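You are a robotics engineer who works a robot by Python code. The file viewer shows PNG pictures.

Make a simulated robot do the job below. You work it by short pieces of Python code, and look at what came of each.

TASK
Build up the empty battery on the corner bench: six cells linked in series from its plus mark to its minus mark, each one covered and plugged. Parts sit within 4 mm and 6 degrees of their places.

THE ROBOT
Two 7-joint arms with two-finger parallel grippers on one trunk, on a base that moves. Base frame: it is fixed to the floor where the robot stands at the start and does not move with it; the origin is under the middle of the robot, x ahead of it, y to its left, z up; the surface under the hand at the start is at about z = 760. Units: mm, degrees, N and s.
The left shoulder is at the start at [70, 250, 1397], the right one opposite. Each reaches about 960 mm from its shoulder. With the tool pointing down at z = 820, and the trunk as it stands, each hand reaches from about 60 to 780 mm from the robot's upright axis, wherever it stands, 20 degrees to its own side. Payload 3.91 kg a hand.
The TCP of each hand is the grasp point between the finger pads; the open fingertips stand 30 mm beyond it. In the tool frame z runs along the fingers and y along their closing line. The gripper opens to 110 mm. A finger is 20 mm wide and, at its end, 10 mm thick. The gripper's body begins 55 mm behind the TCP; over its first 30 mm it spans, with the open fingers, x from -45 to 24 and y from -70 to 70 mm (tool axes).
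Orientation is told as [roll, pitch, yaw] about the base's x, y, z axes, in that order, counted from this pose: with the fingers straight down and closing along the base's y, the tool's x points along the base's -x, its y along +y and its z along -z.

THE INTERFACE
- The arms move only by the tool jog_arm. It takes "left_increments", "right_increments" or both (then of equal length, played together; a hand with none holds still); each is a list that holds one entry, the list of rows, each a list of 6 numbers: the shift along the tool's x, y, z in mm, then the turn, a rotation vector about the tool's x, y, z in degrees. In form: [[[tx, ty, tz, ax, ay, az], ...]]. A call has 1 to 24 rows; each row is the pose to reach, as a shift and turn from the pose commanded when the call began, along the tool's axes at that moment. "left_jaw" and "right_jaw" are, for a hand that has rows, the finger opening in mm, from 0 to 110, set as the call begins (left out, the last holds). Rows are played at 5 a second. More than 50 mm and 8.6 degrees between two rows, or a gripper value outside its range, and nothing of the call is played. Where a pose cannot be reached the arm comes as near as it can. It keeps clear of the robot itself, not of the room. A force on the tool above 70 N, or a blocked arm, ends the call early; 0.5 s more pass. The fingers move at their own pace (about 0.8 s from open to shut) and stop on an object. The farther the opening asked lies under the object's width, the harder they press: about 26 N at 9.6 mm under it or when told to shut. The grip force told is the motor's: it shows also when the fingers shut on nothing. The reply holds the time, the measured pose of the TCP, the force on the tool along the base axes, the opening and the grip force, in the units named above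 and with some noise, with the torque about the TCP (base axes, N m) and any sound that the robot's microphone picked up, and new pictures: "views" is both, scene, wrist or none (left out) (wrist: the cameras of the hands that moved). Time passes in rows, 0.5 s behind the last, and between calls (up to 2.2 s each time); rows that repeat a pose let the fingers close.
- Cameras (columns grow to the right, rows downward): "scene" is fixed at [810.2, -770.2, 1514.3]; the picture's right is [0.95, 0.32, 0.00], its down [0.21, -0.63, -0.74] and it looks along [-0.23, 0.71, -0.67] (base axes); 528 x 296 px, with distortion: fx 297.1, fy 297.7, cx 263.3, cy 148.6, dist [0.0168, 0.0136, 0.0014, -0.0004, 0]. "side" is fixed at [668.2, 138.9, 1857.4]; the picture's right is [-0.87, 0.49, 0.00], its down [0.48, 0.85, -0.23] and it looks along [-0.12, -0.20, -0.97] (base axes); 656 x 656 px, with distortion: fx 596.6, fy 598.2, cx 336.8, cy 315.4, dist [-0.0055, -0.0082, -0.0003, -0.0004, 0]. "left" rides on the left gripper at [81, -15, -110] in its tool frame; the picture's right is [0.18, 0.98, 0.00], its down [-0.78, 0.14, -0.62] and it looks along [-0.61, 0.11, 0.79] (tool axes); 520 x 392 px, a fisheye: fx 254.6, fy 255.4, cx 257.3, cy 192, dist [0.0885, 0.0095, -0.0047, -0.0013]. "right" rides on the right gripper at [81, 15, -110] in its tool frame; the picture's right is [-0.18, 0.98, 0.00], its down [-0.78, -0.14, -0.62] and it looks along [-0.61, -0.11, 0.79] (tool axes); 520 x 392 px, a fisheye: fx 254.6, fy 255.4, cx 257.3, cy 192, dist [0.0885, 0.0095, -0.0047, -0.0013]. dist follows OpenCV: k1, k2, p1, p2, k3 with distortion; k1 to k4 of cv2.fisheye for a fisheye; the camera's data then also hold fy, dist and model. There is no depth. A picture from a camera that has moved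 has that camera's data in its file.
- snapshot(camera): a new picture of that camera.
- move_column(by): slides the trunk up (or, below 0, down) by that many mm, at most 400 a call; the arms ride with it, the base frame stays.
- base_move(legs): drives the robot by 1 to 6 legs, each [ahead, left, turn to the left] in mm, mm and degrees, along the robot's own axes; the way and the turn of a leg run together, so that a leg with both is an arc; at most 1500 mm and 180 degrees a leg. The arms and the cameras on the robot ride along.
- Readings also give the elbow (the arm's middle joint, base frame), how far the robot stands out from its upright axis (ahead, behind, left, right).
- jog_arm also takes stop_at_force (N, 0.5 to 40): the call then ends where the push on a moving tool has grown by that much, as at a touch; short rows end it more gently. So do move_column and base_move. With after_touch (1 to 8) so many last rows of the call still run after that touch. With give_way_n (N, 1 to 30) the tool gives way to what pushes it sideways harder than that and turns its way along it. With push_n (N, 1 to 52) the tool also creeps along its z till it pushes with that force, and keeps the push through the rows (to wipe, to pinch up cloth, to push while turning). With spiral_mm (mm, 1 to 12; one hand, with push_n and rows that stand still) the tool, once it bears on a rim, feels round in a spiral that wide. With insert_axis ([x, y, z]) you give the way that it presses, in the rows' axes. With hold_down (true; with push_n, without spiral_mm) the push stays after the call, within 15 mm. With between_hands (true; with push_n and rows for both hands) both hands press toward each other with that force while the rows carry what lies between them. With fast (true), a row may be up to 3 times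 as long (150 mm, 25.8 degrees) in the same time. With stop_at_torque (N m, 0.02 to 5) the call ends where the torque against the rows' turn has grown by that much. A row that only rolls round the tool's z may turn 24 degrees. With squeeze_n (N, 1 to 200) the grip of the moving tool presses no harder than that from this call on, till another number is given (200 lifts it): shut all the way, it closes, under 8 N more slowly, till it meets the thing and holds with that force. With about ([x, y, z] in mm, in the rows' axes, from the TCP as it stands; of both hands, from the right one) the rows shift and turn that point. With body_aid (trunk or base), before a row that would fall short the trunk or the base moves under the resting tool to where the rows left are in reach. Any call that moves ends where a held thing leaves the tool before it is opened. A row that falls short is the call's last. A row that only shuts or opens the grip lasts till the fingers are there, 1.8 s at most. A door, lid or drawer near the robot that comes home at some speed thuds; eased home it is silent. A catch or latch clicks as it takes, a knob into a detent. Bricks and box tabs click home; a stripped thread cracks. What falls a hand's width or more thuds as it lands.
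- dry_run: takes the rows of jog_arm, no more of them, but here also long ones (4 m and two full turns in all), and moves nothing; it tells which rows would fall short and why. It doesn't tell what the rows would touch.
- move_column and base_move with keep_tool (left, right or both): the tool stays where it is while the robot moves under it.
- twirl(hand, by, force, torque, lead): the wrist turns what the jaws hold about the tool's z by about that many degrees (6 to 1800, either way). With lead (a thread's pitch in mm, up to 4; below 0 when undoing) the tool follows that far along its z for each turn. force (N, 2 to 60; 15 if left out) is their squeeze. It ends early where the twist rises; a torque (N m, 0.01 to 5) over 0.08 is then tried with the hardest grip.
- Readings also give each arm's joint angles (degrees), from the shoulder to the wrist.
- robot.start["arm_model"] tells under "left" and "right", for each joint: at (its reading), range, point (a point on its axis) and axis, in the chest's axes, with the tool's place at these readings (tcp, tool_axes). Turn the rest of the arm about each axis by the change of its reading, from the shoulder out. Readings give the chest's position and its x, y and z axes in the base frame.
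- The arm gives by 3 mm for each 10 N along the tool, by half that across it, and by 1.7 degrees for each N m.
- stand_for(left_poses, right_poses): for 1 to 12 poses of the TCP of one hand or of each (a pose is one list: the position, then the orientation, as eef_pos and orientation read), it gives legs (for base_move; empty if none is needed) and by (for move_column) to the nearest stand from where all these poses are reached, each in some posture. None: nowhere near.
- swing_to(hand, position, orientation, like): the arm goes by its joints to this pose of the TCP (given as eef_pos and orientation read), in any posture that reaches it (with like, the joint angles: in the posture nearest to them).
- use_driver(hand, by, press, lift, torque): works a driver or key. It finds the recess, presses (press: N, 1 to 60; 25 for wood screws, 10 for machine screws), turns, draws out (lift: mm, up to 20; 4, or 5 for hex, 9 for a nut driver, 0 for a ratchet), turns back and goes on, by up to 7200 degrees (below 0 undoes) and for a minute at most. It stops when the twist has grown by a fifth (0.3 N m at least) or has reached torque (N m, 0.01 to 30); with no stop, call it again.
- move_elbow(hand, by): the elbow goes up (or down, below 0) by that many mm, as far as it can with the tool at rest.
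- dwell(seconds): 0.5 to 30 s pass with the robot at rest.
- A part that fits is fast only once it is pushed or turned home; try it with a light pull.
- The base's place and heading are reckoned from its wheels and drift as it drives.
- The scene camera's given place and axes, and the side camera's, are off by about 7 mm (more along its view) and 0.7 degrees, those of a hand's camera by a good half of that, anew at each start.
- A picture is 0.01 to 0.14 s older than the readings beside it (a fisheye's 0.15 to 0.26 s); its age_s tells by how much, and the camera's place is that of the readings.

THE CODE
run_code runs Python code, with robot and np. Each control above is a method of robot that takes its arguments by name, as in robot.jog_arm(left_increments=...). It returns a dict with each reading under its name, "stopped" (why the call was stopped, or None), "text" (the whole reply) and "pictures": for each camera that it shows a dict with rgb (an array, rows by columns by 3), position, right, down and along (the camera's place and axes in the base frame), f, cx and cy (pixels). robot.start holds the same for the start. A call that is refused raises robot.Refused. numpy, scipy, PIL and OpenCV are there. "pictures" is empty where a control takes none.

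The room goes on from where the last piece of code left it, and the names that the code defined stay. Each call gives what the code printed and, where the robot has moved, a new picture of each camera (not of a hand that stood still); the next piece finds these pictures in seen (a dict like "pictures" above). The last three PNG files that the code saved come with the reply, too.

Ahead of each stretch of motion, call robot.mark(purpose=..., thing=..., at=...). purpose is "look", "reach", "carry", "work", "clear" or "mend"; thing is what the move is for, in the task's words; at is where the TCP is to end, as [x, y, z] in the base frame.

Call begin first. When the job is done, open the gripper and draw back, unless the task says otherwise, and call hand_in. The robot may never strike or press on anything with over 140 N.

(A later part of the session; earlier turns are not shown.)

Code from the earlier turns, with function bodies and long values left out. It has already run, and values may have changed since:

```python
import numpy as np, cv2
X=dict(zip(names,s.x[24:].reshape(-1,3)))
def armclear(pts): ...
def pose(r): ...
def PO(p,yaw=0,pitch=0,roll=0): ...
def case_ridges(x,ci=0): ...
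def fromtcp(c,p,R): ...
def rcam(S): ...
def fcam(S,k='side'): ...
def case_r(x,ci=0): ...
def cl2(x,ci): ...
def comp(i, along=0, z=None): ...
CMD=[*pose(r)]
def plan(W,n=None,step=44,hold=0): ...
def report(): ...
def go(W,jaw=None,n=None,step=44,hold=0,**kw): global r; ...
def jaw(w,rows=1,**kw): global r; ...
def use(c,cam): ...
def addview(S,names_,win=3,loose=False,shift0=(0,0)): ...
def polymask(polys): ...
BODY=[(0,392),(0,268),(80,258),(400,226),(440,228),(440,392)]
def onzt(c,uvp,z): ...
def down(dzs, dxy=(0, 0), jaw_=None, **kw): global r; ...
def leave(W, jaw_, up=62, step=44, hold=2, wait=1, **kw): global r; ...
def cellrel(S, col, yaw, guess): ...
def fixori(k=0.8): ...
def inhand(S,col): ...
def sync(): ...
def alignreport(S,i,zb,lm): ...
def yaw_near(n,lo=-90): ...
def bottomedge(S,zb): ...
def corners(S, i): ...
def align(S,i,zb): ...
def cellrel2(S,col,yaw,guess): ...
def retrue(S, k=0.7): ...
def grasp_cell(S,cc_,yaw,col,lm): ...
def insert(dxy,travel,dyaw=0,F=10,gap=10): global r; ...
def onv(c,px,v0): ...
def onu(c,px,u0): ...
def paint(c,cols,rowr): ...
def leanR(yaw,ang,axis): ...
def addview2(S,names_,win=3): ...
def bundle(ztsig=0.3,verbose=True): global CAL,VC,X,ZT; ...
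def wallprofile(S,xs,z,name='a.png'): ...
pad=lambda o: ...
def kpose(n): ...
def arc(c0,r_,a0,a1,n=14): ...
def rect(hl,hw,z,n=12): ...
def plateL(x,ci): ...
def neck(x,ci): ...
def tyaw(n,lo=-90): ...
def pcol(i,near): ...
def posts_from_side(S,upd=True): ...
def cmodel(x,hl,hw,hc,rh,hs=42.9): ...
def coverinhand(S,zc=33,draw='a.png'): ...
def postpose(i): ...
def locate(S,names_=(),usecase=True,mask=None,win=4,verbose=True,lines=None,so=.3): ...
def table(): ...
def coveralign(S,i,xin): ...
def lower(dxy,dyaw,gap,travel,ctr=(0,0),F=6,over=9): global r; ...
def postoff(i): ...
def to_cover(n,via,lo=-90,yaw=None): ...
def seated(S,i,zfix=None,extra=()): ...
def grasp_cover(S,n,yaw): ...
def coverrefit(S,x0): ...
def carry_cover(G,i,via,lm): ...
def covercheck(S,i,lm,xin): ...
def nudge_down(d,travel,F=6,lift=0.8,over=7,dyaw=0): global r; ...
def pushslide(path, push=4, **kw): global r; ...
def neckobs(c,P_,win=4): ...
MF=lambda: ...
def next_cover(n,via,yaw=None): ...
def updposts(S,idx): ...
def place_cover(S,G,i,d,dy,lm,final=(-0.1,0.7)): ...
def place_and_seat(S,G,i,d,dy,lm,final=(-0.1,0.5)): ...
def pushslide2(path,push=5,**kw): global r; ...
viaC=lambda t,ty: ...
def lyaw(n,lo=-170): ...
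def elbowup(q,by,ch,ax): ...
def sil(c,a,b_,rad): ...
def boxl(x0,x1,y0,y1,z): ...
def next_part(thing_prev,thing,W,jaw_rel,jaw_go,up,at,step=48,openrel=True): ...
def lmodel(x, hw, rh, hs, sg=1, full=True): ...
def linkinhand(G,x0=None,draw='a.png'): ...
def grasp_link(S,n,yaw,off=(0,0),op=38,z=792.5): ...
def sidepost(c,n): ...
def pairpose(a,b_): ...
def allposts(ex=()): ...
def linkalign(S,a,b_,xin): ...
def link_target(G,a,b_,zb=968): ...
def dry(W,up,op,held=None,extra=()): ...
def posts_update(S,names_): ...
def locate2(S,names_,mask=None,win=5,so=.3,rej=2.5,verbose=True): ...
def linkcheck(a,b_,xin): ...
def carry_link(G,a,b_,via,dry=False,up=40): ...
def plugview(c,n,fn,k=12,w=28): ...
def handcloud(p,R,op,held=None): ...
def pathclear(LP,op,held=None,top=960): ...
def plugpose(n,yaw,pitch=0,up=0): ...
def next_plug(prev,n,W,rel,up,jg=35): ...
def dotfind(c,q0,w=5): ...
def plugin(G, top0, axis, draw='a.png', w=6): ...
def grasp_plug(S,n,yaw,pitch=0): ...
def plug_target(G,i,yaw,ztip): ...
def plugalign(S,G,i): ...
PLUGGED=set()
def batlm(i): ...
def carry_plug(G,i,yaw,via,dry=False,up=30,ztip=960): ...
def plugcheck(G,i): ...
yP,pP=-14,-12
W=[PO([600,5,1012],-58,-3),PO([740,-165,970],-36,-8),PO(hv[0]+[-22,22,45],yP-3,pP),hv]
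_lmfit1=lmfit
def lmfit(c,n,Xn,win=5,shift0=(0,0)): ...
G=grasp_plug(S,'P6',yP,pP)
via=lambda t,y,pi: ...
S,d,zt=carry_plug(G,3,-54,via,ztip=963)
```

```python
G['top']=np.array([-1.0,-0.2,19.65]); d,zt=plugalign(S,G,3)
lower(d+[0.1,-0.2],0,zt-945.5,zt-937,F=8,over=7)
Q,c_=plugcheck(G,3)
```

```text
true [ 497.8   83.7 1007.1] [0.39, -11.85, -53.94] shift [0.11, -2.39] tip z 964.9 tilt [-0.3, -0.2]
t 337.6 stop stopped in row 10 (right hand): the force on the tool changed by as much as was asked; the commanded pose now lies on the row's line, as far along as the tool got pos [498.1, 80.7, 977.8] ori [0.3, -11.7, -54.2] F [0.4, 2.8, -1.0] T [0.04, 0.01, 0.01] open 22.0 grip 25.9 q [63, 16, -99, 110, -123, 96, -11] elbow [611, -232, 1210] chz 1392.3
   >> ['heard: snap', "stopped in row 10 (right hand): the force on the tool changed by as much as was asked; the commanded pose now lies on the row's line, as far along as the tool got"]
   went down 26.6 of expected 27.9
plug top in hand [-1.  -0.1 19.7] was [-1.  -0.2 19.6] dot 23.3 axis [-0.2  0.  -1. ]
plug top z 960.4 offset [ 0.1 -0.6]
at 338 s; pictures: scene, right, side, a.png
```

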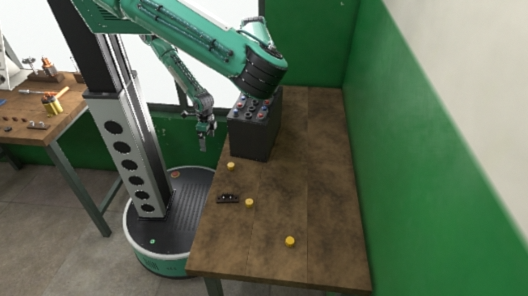

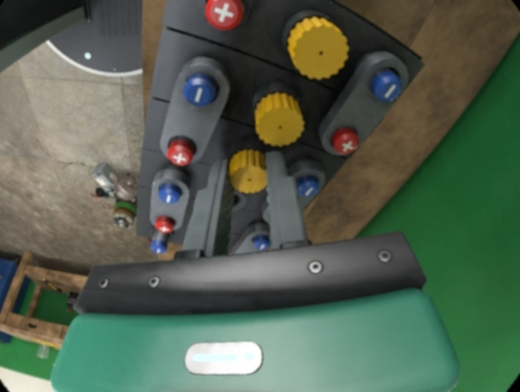

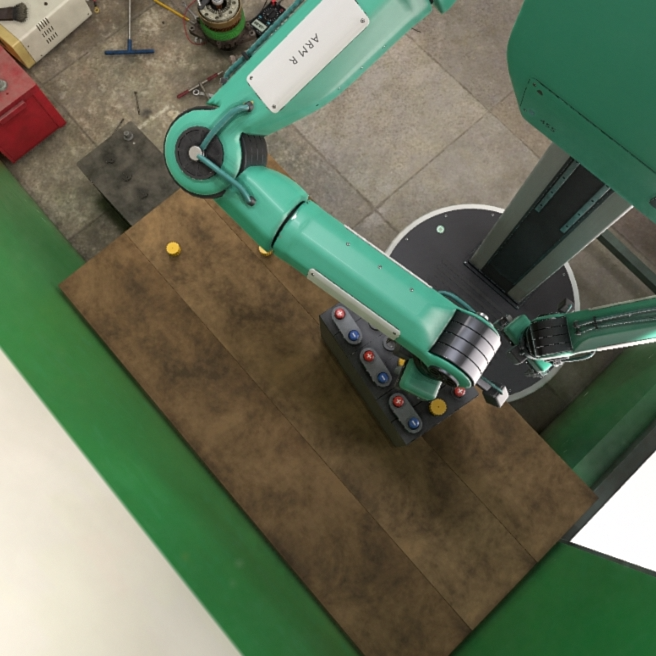

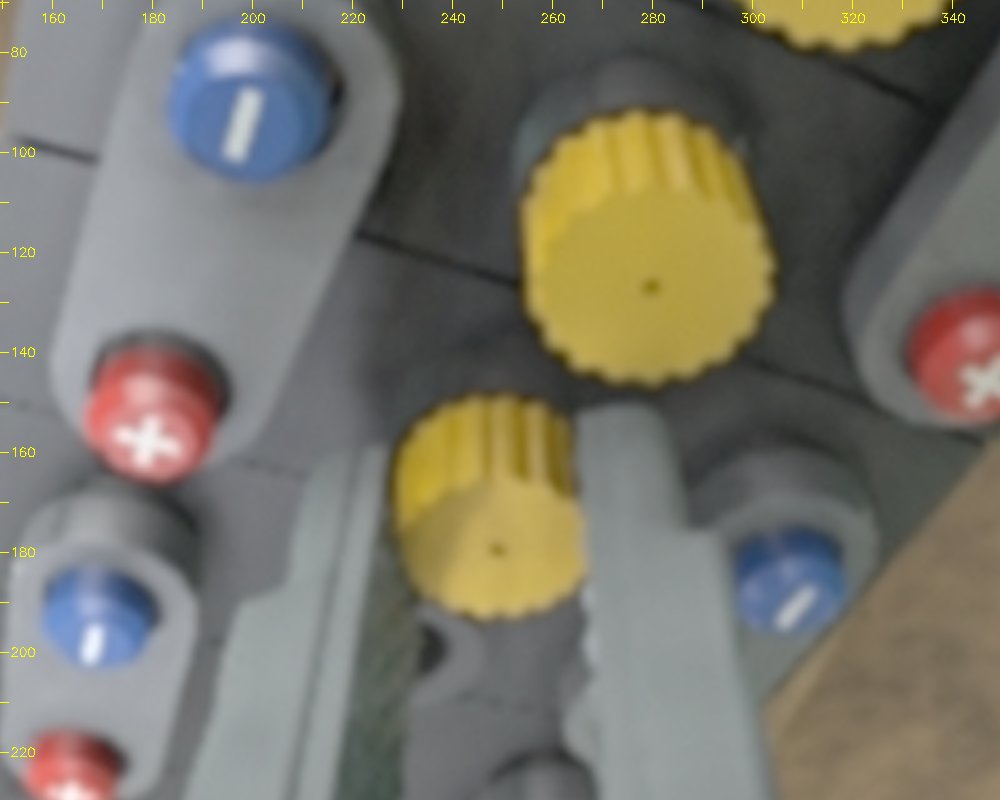

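```python
PLUGGED.add(3)
yP,pP=-60,0
hv=plugpose('P1',yP,pP,42)
W=[PO([560,-30,1010],-56,-9),PO([660,-205,965],-58,-4),PO(hv[0]+[-13,22,45],yP,pP),hv]
LP,o=dry(W,32,35,extra=[plugpose('P1',yP,pP)])
assert min(armclear(x[2]) for x in o)>15 and max(x[1] for x in o)<1
S=next_plug('plug','P1',W,30,32,jg=34)
```

```text
rows 19 ikerr 0.0 armclear 150 q [  52.   57.  -98.   75. -102.   47.  -80.] elbow [ 524. -502. 1248.]
case clearance [-5, 18, 19, 19, 19, 18, 33, 57, 89, 106, 106, 117, 137, 161, 183, 204, 213, 213, 213] wall [185, 174, 163, 154, 147, 144, 144, 144] 144
t 338.1 stop None pos [497.6, 78.6, 976.6] ori [0.0, -11.9, -54.0] F [0.1, -0.4, -0.3] T [0.0, 0.02, 0.03] open 29.9 grip 0.2 q [63, 16, -100, 110, -123, 96, -11] elbow [611, -232, 1210] chz 1392.5
t 342.8 stop None pos [738.6, -344.4, 844.3] ori [0.2, 0.1, -60.0] F [-0.3, -0.1, 0.5] T [-0.01, 0.01, 0.02] open 34.0 grip 0.1 q [57, 62, -99, 82, -103, 50, -77] elbow [518, -520, 1273] chz 1390.8
   meas-target [-1.8 -2.3 -0.8]
locate [1.08, -0.22, 0.28, -0.0, -0.01, -0.0] {'P1': [0.0, 0.0]}
[ 739.7 -344.6  844.6] [  0.2   0.1 -60. ]
at 343 s; pictures: scene, right, side, a.png, b.png
```

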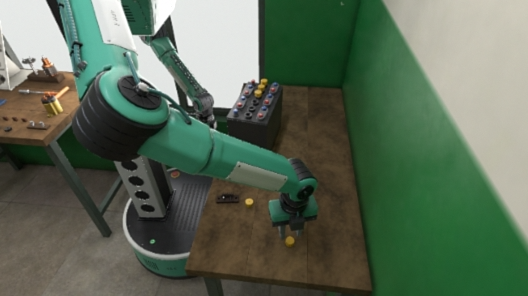

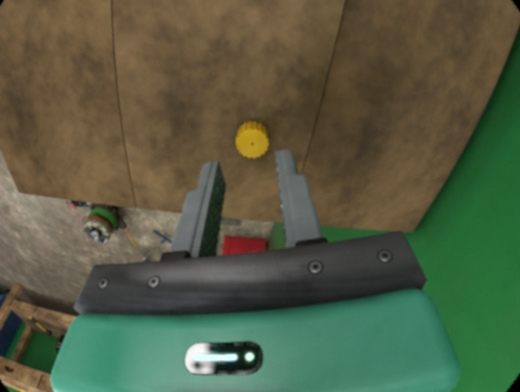

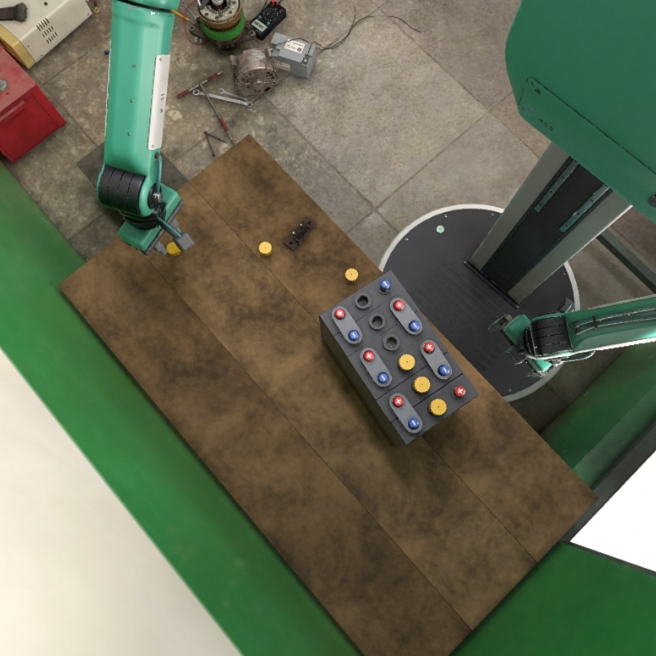

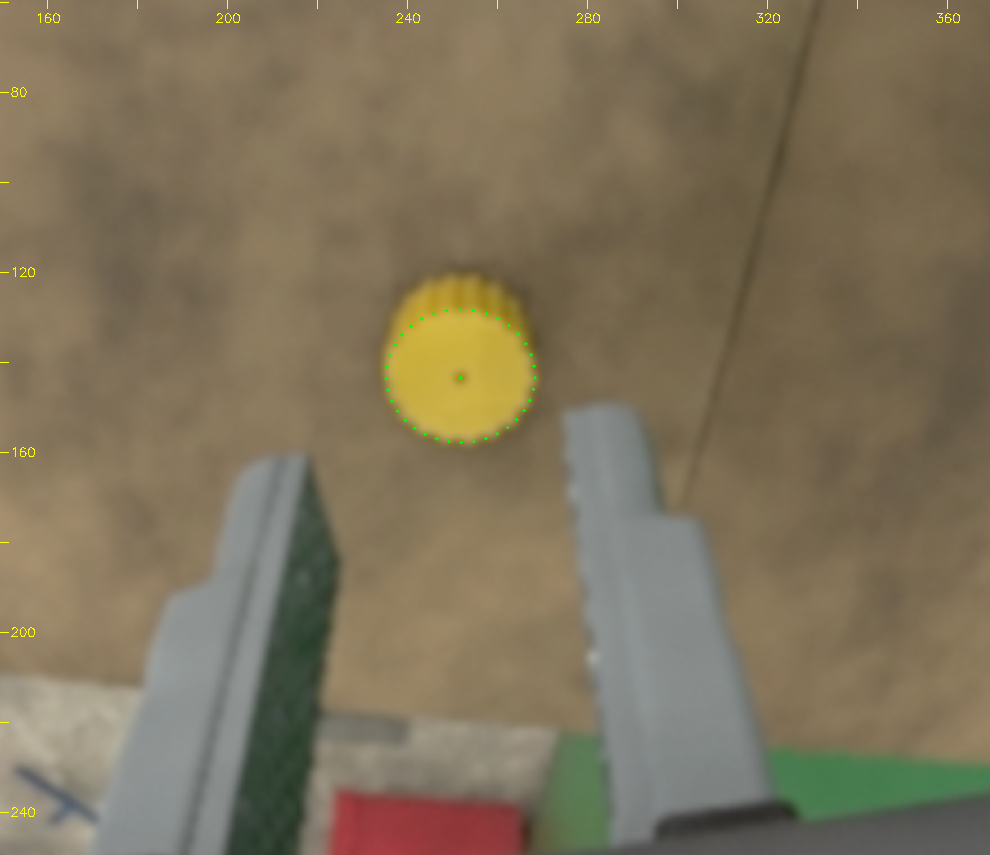

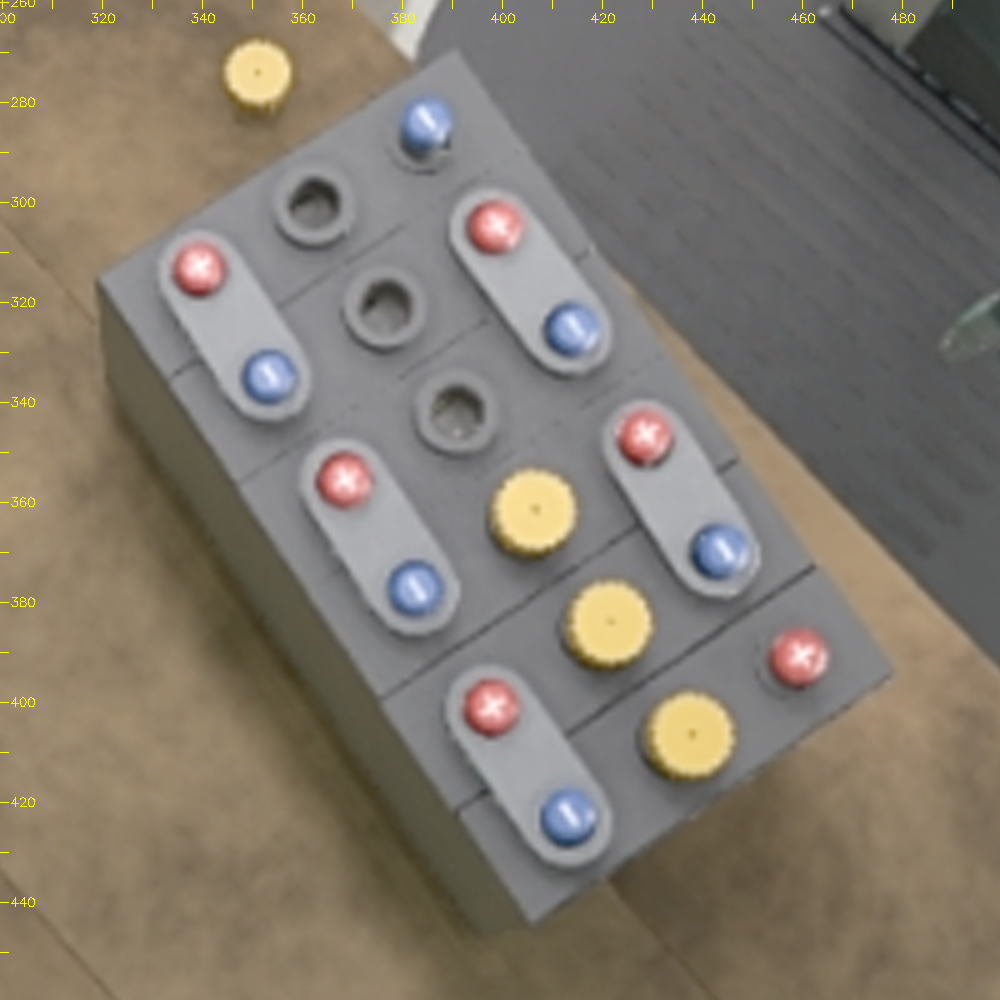

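```python
posts_update(S,[n for n in X if n[0]=='T'])
G=grasp_plug(S,'P1',yP,pP)
via=lambda t,y,pi:[PO([712,-298,905],-61,pi),PO([620,-150,1002],-64,pi),PO([540,-20,1023],y,pi)]
S,d,zt=carry_plug(G,4,-66,via,ztip=963)
```

```text
T1n [-0.0, 0.0] 7.7 5.5  | T1f [0.0, 0.0] 7.5 4.2  | T2n [-0.0, 0.0] 7.4 4.1  | T2f [-0.1, 0.1] 7.8 5.8  | T3n [-0.0, -0.1] 7.7 5.6  | T3f [-0.0, 0.0] 7.6 4.2  | T4n [-0.1, -0.0] 7.5 4.1  | T4f [-0.0, 0.0] 7.8 5.8  | T5n [0.0, -0.0] 7.8 5.7  | T5f [-0.0, -0.0] 7.5 4.0  | T6n [0.0, 0.0] 7.6 4.3  | T6f [0.0, -0.1] 7.8 5.5  | 
t 344.1 stop None pos [739.0, -342.3, 803.3] ori [0.2, 0.1, -60.0] F [0.0, -0.1, 0.0] T [-0.02, 0.02, 0.0] open 34.0 grip 0.0 q [53, 58, -99, 76, -102, 47, -78] elbow [522, -504, 1252] chz 1390.8
   meas-target [-1.4 -0.2  0.2]
t 344.9 stop None pos [740.0, -344.1, 804.1] ori [0.2, 0.1, -60.0] F [0.0, 0.3, 0.8] T [-0.01, -0.01, -0.02] open 21.9 grip 26.2 q [53, 58, -99, 76, -102, 47, -79] elbow [522, -504, 1252] chz 1390.8
plug top in hand [-0.2 -0.6 20.8] was [ 2.2  0.  20.8] dot 10.7 axis [ 0.  0. -1.]
rows 16 ikerr 0.0 armclear 175 q [  64.   29.  -95.  120. -119.   86.   -4.] elbow [ 613. -315. 1229.]
case clearance [213, 213, 195, 169, 150, 135, 128, 130, 99, 62, 26, 17, 19, 14, 6, 3] wall [219, 231, 244, 258, 271, 283, 292, 295] 144
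t 349.2 stop None pos [506.7, 39.5, 1006.5] ori [-0.1, 0.2, -66.1] F [0.6, -0.4, 0.2] T [0.04, 0.05, 0.0] open 21.9 grip 25.6 q [64, 28, -95, 119, -119, 86, -4] elbow [611, -313, 1229] chz 1392.2
   meas-target [ 2.6  1.1 -0.5]
plug top in hand [-0.1 -0.3 20.8] was [-0.2 -0.6 20.8] dot 23.5 axis [ 0.  0. -1.]
locate [-0.05, 1.99, 2.83, -0.19, -0.15, 0.01] {'T2n': [-0.1, -0.1], 'T2f': [-0.3, 0.0], 'T3n': [0.1, -0.3], 'T3f': [-0.1, 0.1], 'T4n': [0.0, 0.1], 'T4f': [0.3, 0.2]}
true [ 506.7   41.5 1009.3] [-0.03, -0.03, -66.09] shift [-2.59, -3.01] tip z 965.3 tilt [-0.0, 0.1]
at 349 s; pictures: scene, right, side, a.png
```

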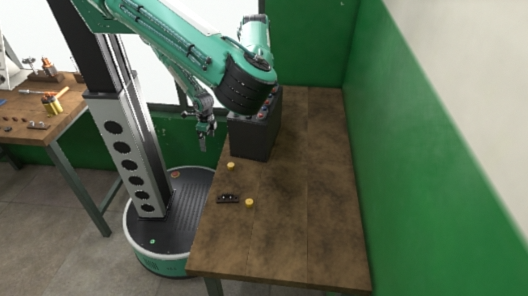

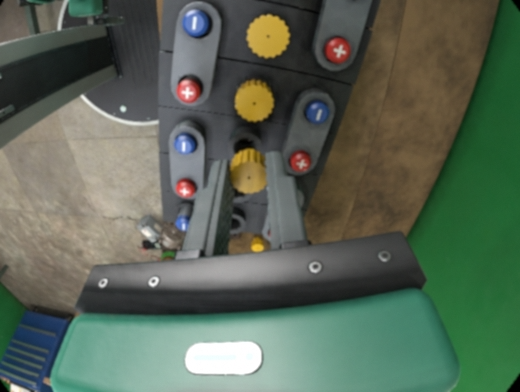

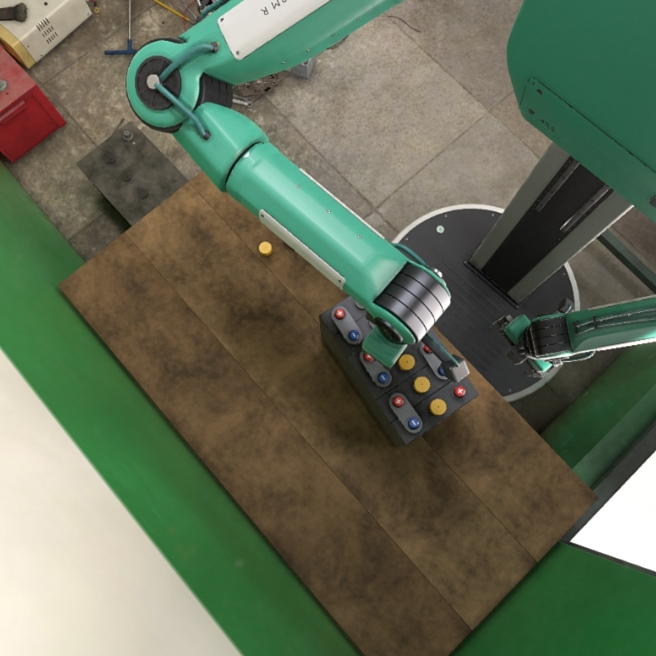

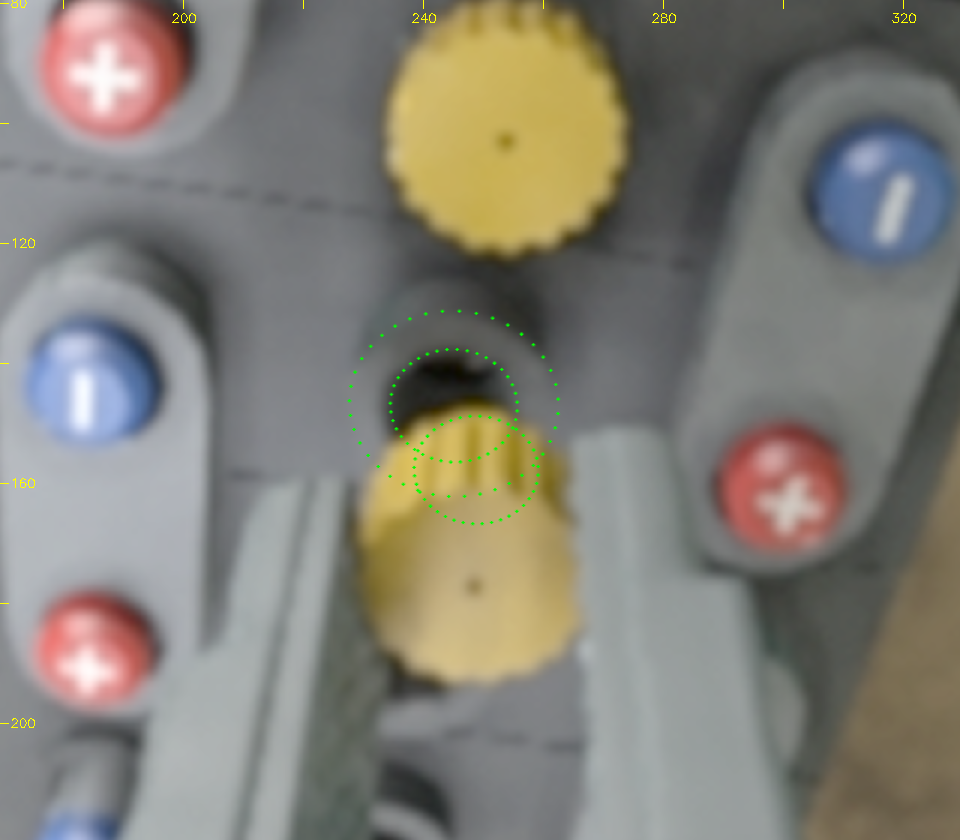

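```python
G['top']=np.array([-0.1,-0.2,20.8]); d,zt=plugalign(S,G,4)
lower(d+[0,-0.2],0,zt-945.5,zt-937,F=8,over=7)
Q,c_=plugcheck(G,4)
```

```text
true [ 506.7   41.5 1009.3] [-0.03, -0.03, -66.09] shift [-2.9, -3.29] tip z 965.3 tilt [-0.0, 0.1]
t 351.1 stop stopped in row 5 (right hand): the force on the tool changed by as much as was asked; the commanded pose now lies on the row's line, as far along as the tool got pos [501.6, 37.3, 988.3] ori [0.0, 0.2, -66.1] F [0.5, 1.5, -0.4] T [0.07, -0.02, -0.01] open 21.9 grip 25.8 q [62, 29, -96, 119, -121, 85, -4] elbow [608, -319, 1220] chz 1392.2
   >> ["stopped in row 5 (right hand): the force on the tool changed by as much as was asked; the commanded pose now lies on the row's line, as far along as the tool got"]
   went down 18.2 of expected 28.3
plug top in hand [-0.2 -0.3 20.8] was [-0.1 -0.2 20.8] dot 18.0 axis [ 0.  0. -1.]
plug top z 969.4 offset [-0.6 -1.3]
at 351 s; pictures: scene, right, side, a.png
```

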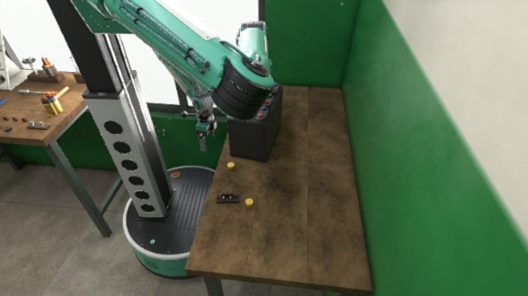

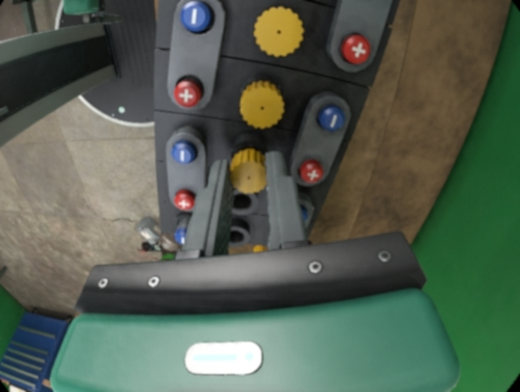

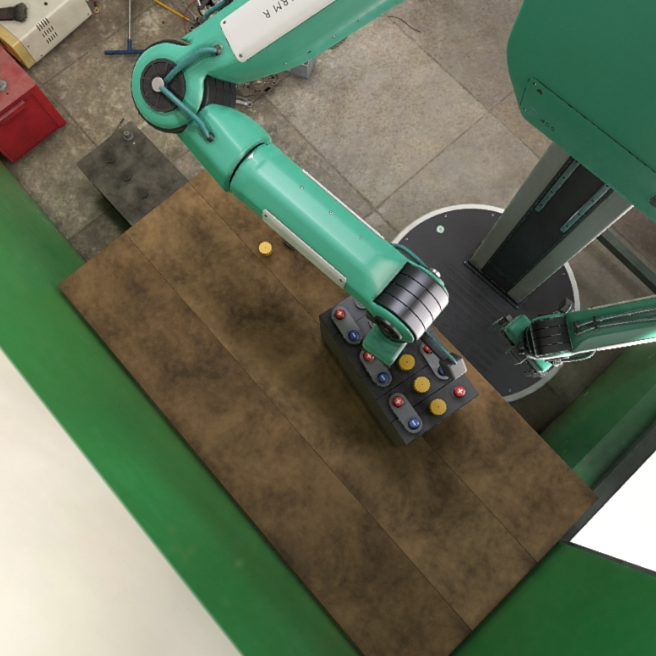

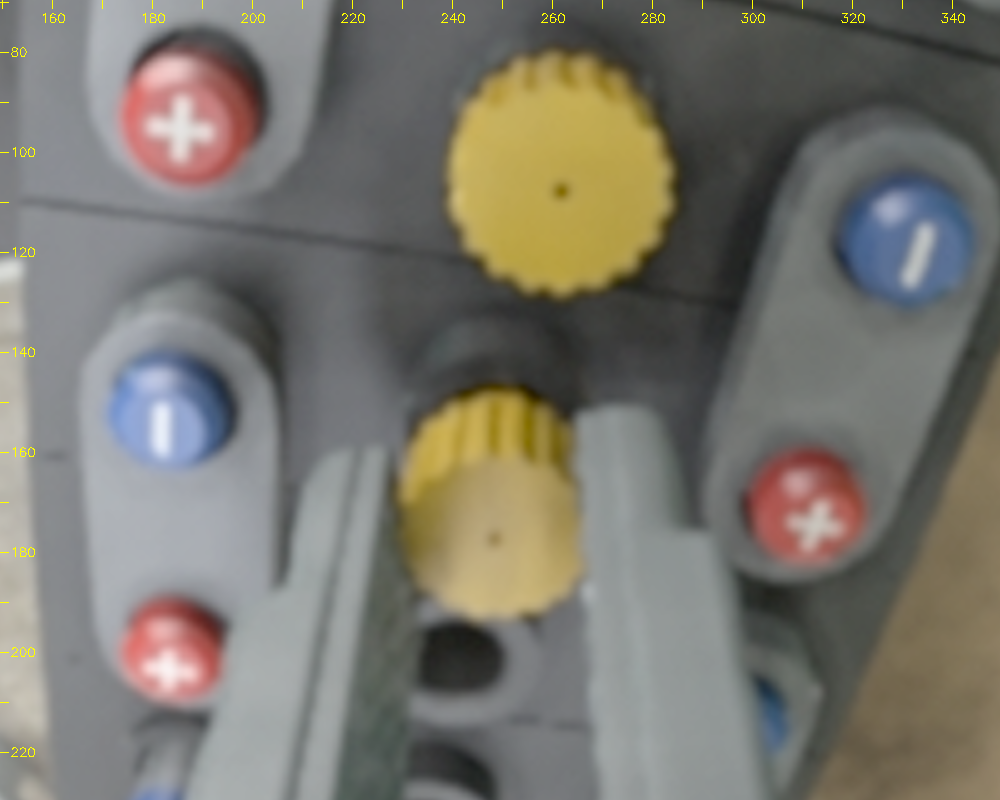

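```python
robot.mark(purpose='work',thing='plug',at=(CMD[0]+[0.6,1.2,-9]).tolist())
nudge_down([0.6,1.2],9,F=8,lift=0.5,over=7)
Q,c_=plugcheck(G,4)
```

```text
t 353.4 stop stopped in row 9 (right hand): the force on the tool changed by as much as was asked; the commanded pose now lies on the row's line, as far along as the tool got pos [502.0, 37.6, 979.2] ori [0.0, 0.1, -66.1] F [0.8, -0.7, -0.9] T [0.0, -0.05, 0.01] open 21.8 grip 25.7 q [61, 28, -97, 118, -122, 84, -4] elbow [604, -317, 1216] chz 1392.1
   >> ['heard: snap', "stopped in row 9 (right hand): the force on the tool changed by as much as was asked; the commanded pose now lies on the row's line, as far along as the tool got"]
   went down 9.1 of expected 9
plug top in hand [-0.1 -0.2 20.8] was [-0.1 -0.2 20.8] dot 22.5 axis [ 0.  0. -1.]
plug top z 961.4 offset [-0.5 -0.2]
at 353 s; pictures: scene, right, side, a.png
```

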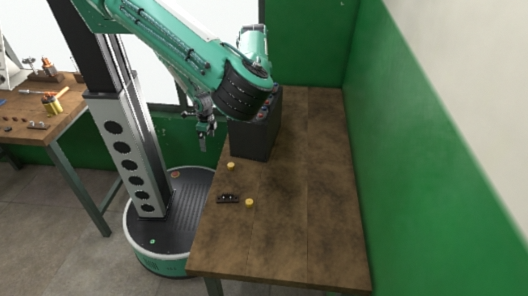

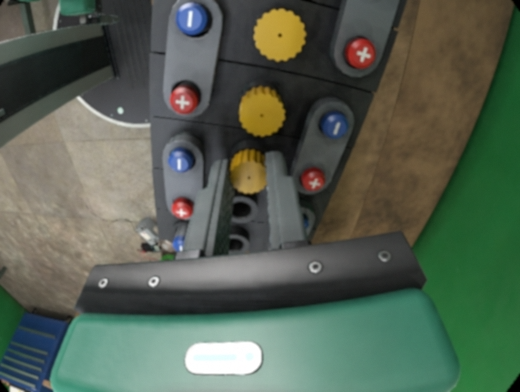

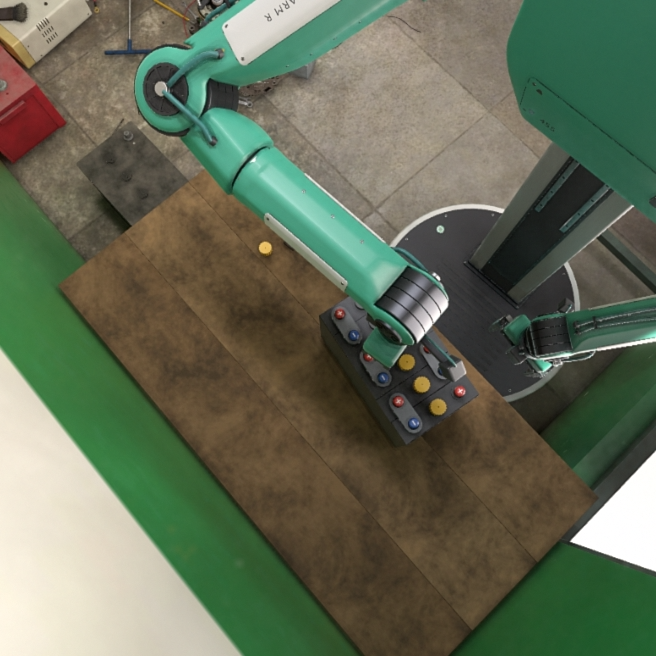

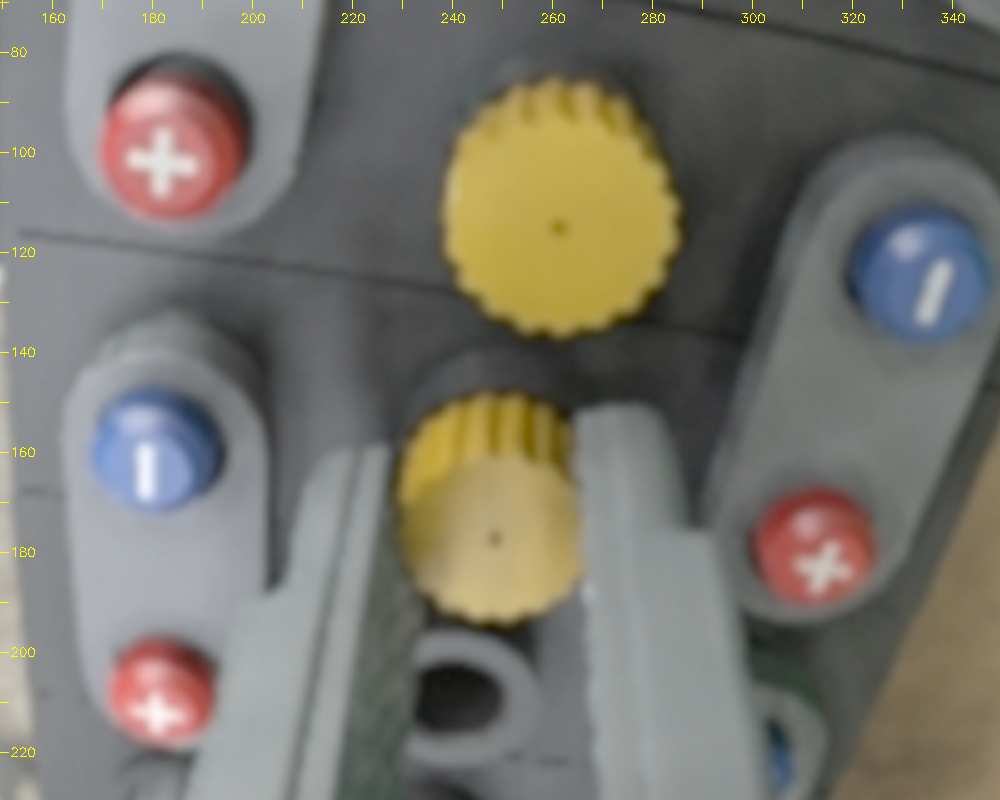

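```python
PLUGGED.add(4)
yP,pP=-60,0
hv=plugpose('P2',yP,pP,42)
W=[PO([530,-60,1010],-65),PO([568,-185,970],-62),PO(hv[0]+[-3,10,45],yP,pP),hv]
LP,o=dry(W,32,35,extra=[plugpose('P2',yP,pP)])
assert min(armclear(x[2]) for x in o)>15 and max(x[1] for x in o)<1
S=next_plug('plug','P2',W,30,32,jg=34)
```

```text
rows 15 ikerr 0.0 armclear 135 q [  50.   59. -105.  101. -128.   49.  -44.] elbow [ 509. -516. 1245.]
case clearance [-3, 21, 21, 21, 20, 23, 53, 85, 102, 86, 77, 76, 80, 80, 80] wall [281, 278, 277, 276, 275, 274, 274, 274] 274
t 354.0 stop None pos [501.9, 37.5, 979.5] ori [0.0, 0.1, -66.1] F [-0.5, -0.4, 0.3] T [0.01, -0.02, 0.03] open 29.7 grip 0.0 q [61, 28, -97, 118, -122, 84, -5] elbow [604, -316, 1216] chz 1392.2
t 357.9 stop None pos [588.4, -257.3, 845.9] ori [-0.1, 0.2, -60.3] F [0.2, 1.3, 0.1] T [-0.03, 0.01, 0.0] open 33.8 grip 0.0 q [53, 64, -104, 108, -126, 53, -44] elbow [503, -534, 1268] chz 1390.3
   meas-target [ 0.3 -1.6  0.8]
locate [-0.39, -0.05, -0.03, -0.0, 0.0, 0.0] {'P2': [-0.0, -0.0]}
[ 588.  -257.3  845.9] [ -0.1   0.2 -60.3]
at 358 s; pictures: scene, right, side, a.png, b.png
```

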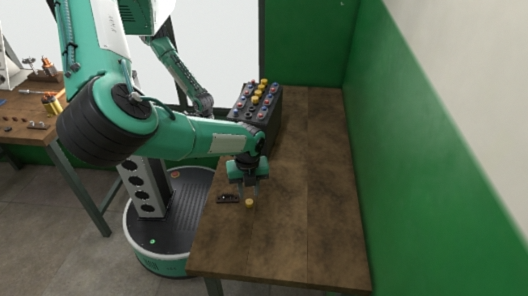

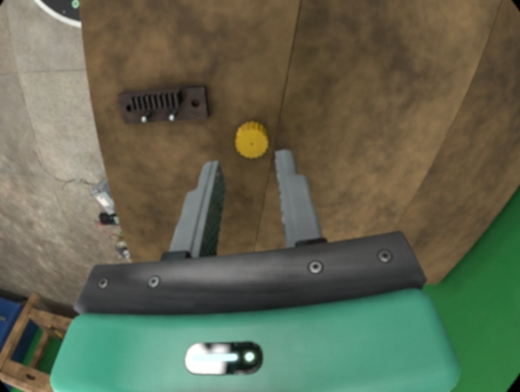

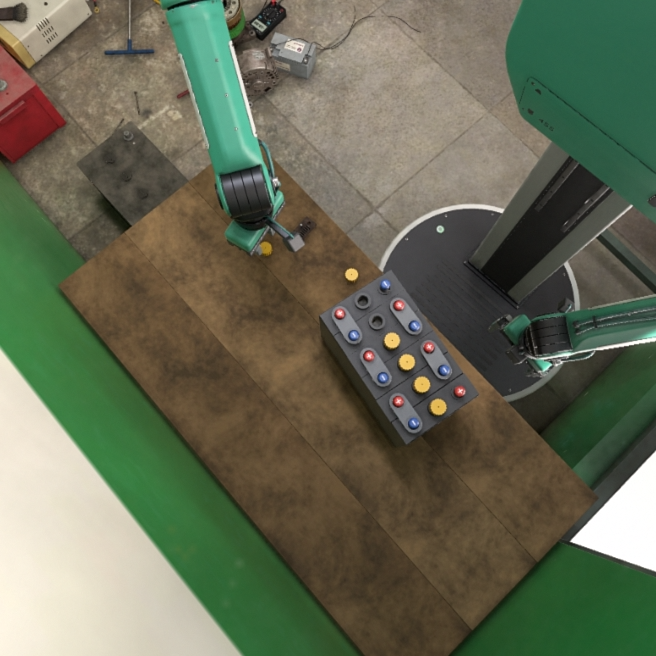

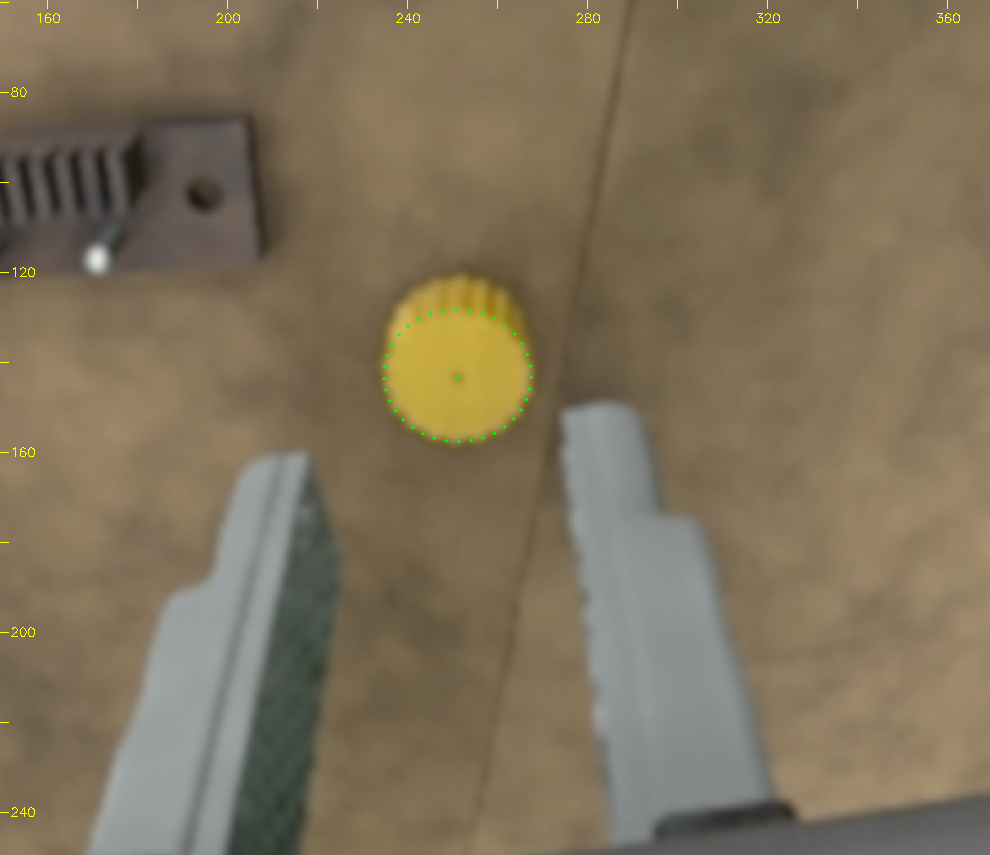

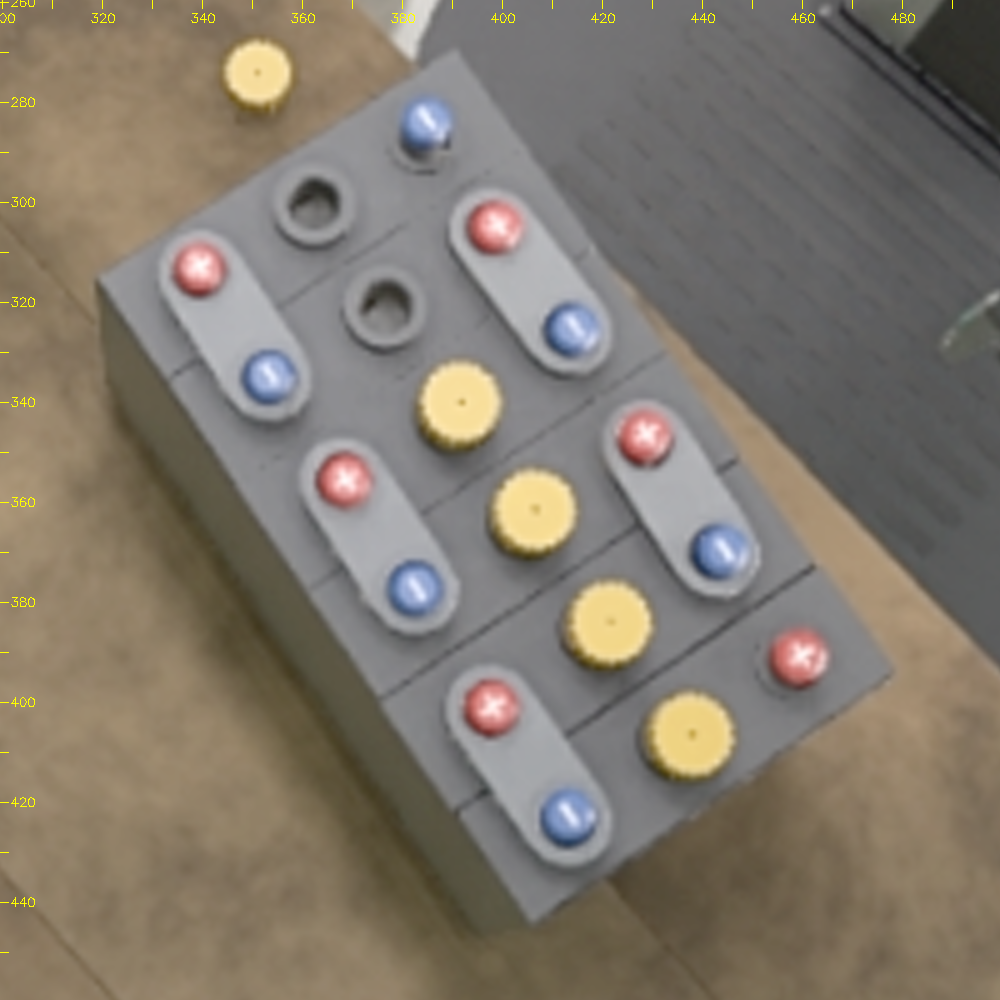

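```python
posts_update(S,[n for n in X if n[0]=='T'])
G=grasp_plug(S,'P2',yP,pP)
via=lambda t,y,pi:[PO([578,-235,905],-61,pi),PO([548,-150,1002],-64,pi),PO([520,-55,1022],y,pi)]
S,d,zt=carry_plug(G,5,-66,via,ztip=961)
```

```text
T1n [0.0, -0.0] 7.7 5.5  | T1f [0.0, -0.0] 7.5 4.2  | T2n [0.0, -0.0] 7.4 4.2  | T2f [-0.0, -0.0] 7.7 5.7  | T3n [0.1, 0.2] 7.7 5.6  | T3f [-0.0, 0.0] 7.6 4.2  | T4n [0.1, -0.0] 7.5 4.1  | T4f [-0.1, -0.1] 7.9 5.8  | T5n [0.0, -0.0] 7.8 5.7  | T5f [0.0, 0.0] 7.5 4.0  | T6n [-0.0, -0.0] 7.6 4.3  | T6f [-0.0, 0.0] 7.8 5.5  | 
t 359.4 stop None pos [589.4, -255.5, 804.0] ori [0.1, -0.4, -59.8] F [-0.3, -0.2, 0.1] T [0.0, 0.02, 0.03] open 33.8 grip 0.1 q [49, 60, -104, 102, -129, 50, -43] elbow [507, -515, 1243] chz 1390.3
   meas-target [1.3 0.2 0.9]
t 360.1 stop None pos [588.0, -255.1, 802.7] ori [0.0, -0.3, -59.7] F [-0.8, 0.2, 0.8] T [-0.01, 0.01, -0.01] open 22.1 grip 25.8 q [49, 60, -104, 102, -129, 50, -44] elbow [507, -515, 1243] chz 1390.3
plug top in hand [ 0.2  0.1 19.2] was [-0.7  0.  19.2] dot 15.5 axis [-0.  0. -1.]
rows 12 ikerr 0.0 armclear 136 q [  63.   34.  -95.  124. -120.   86.   -6.] elbow [ 604. -356. 1230.]
case clearance [80, 80, 71, 75, 93, 99, 69, 40, 19, 16, 6, 1] wall [285, 288, 292, 295, 298, 300, 302, 302] 274
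t 363.8 stop None pos [505.6, -2.3, 1004.6] ori [0.1, -0.5, -65.8] F [0.7, 0.1, 0.0] T [-0.01, -0.02, 0.02] open 22.1 grip 25.7 q [62, 34, -95, 124, -121, 86, -6] elbow [602, -356, 1234] chz 1393.4
   meas-target [ 0.2 -0.4  1.2]
plug top in hand [ 0.4  0.1 19.2] was [ 0.2  0.1 19.2] dot 27.5 axis [-0.  0. -1.]
locate [0.25, 2.68, 2.05, -0.35, -0.11, 0.08] {'T3n': [0.1, -0.5], 'T3f': [-0.5, -0.3], 'T4n': [0.0, -0.0], 'T4f': [-0.1, 0.4], 'T5n': [0.3, 0.2], 'T5f': [0.2, 0.2]}
true [ 505.9    0.4 1006.6] [0.05, -0.87, -65.72] shift [-0.66, -1.95] tip z 964.3 tilt [-0.3, 0.5]
at 364 s; pictures: scene, right, side, a.png
```

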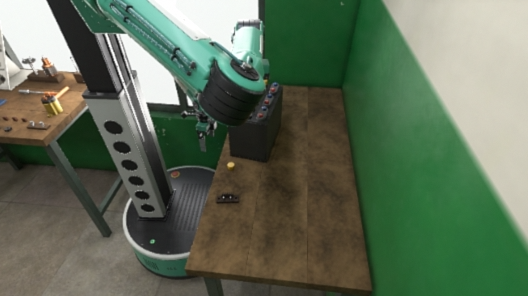

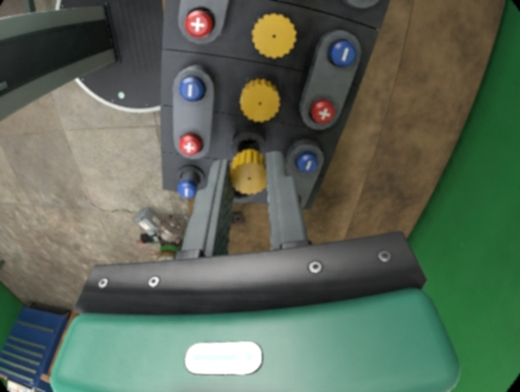

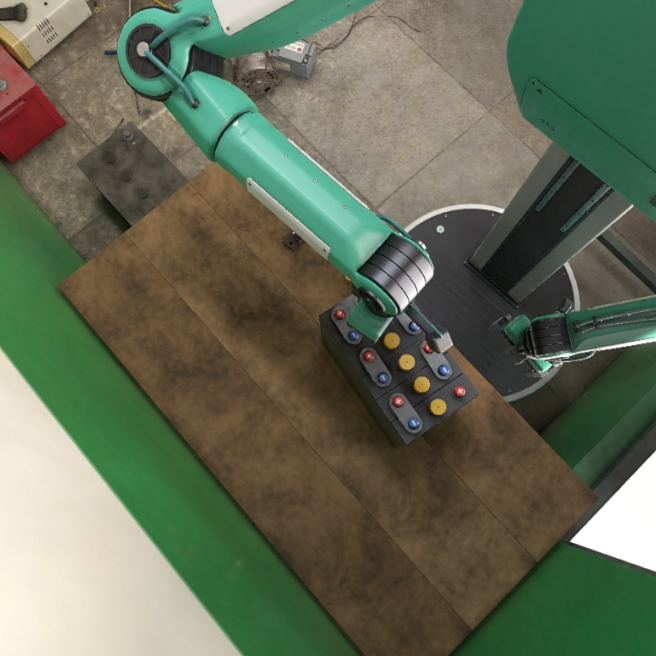

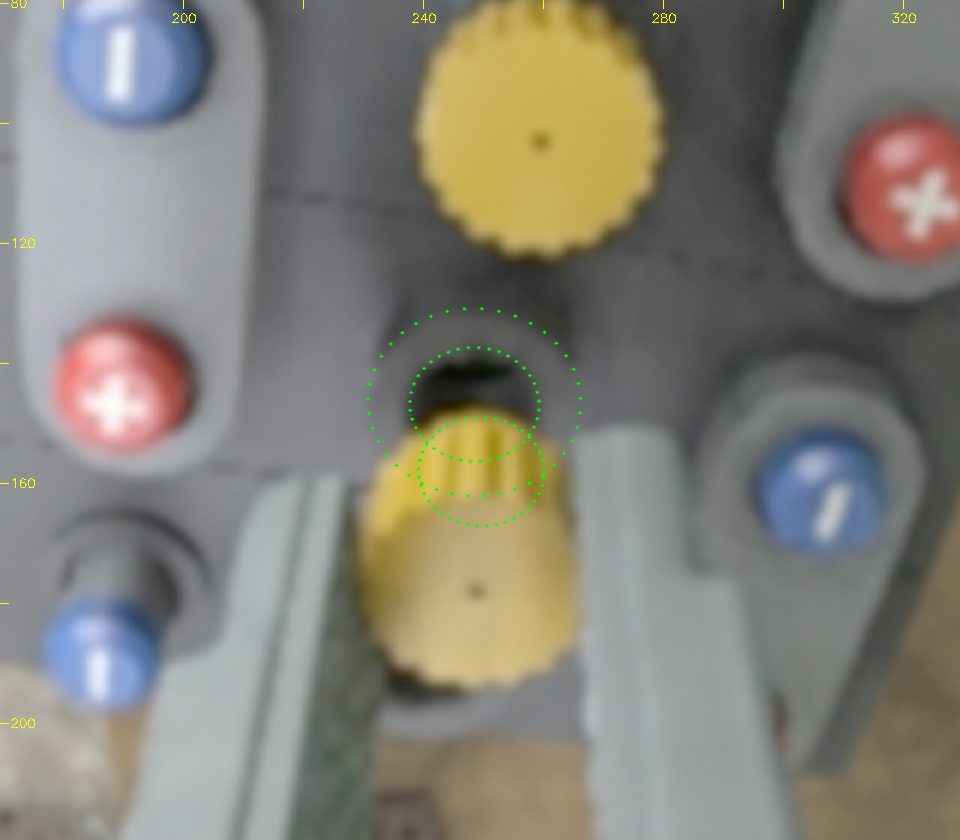

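```python
G['top']=np.array([0.3,0.,19.2]); d,zt=plugalign(S,G,5)
lower(d+[0,0.2],0,zt-945.5,zt-937,F=8,over=7)
Q,c_=plugcheck(G,5)
```

```text
true [ 505.9    0.4 1006.6] [0.05, -0.87, -65.72] shift [-0.5, -1.96] tip z 964.2 tilt [-0.3, 0.5]
t 366.4 stop stopped in row 9 (right hand): the force on the tool changed by as much as was asked; the commanded pose now lies on the row's line, as far along as the tool got pos [504.2, -0.9, 979.8] ori [0.0, -0.4, -65.7] F [1.1, 2.5, -0.6] T [0.11, 0.01, 0.04] open 22.1 grip 25.9 q [60, 34, -97, 122, -124, 84, -7] elbow [596, -357, 1221] chz 1393.3
   >> ['heard: snap', "stopped in row 9 (right hand): the force on the tool changed by as much as was asked; the commanded pose now lies on the row's line, as far along as the tool got"]
   went down 24.8 of expected 27.2
plug top in hand [ 0.3  0.1 19.2] was [ 0.3  0.  19.2] dot 28.9 axis [-0.  0. -1.]
plug top z 962.7 offset [-0.4  0.6]
at 366 s; pictures: scene, right, side, a.png
```

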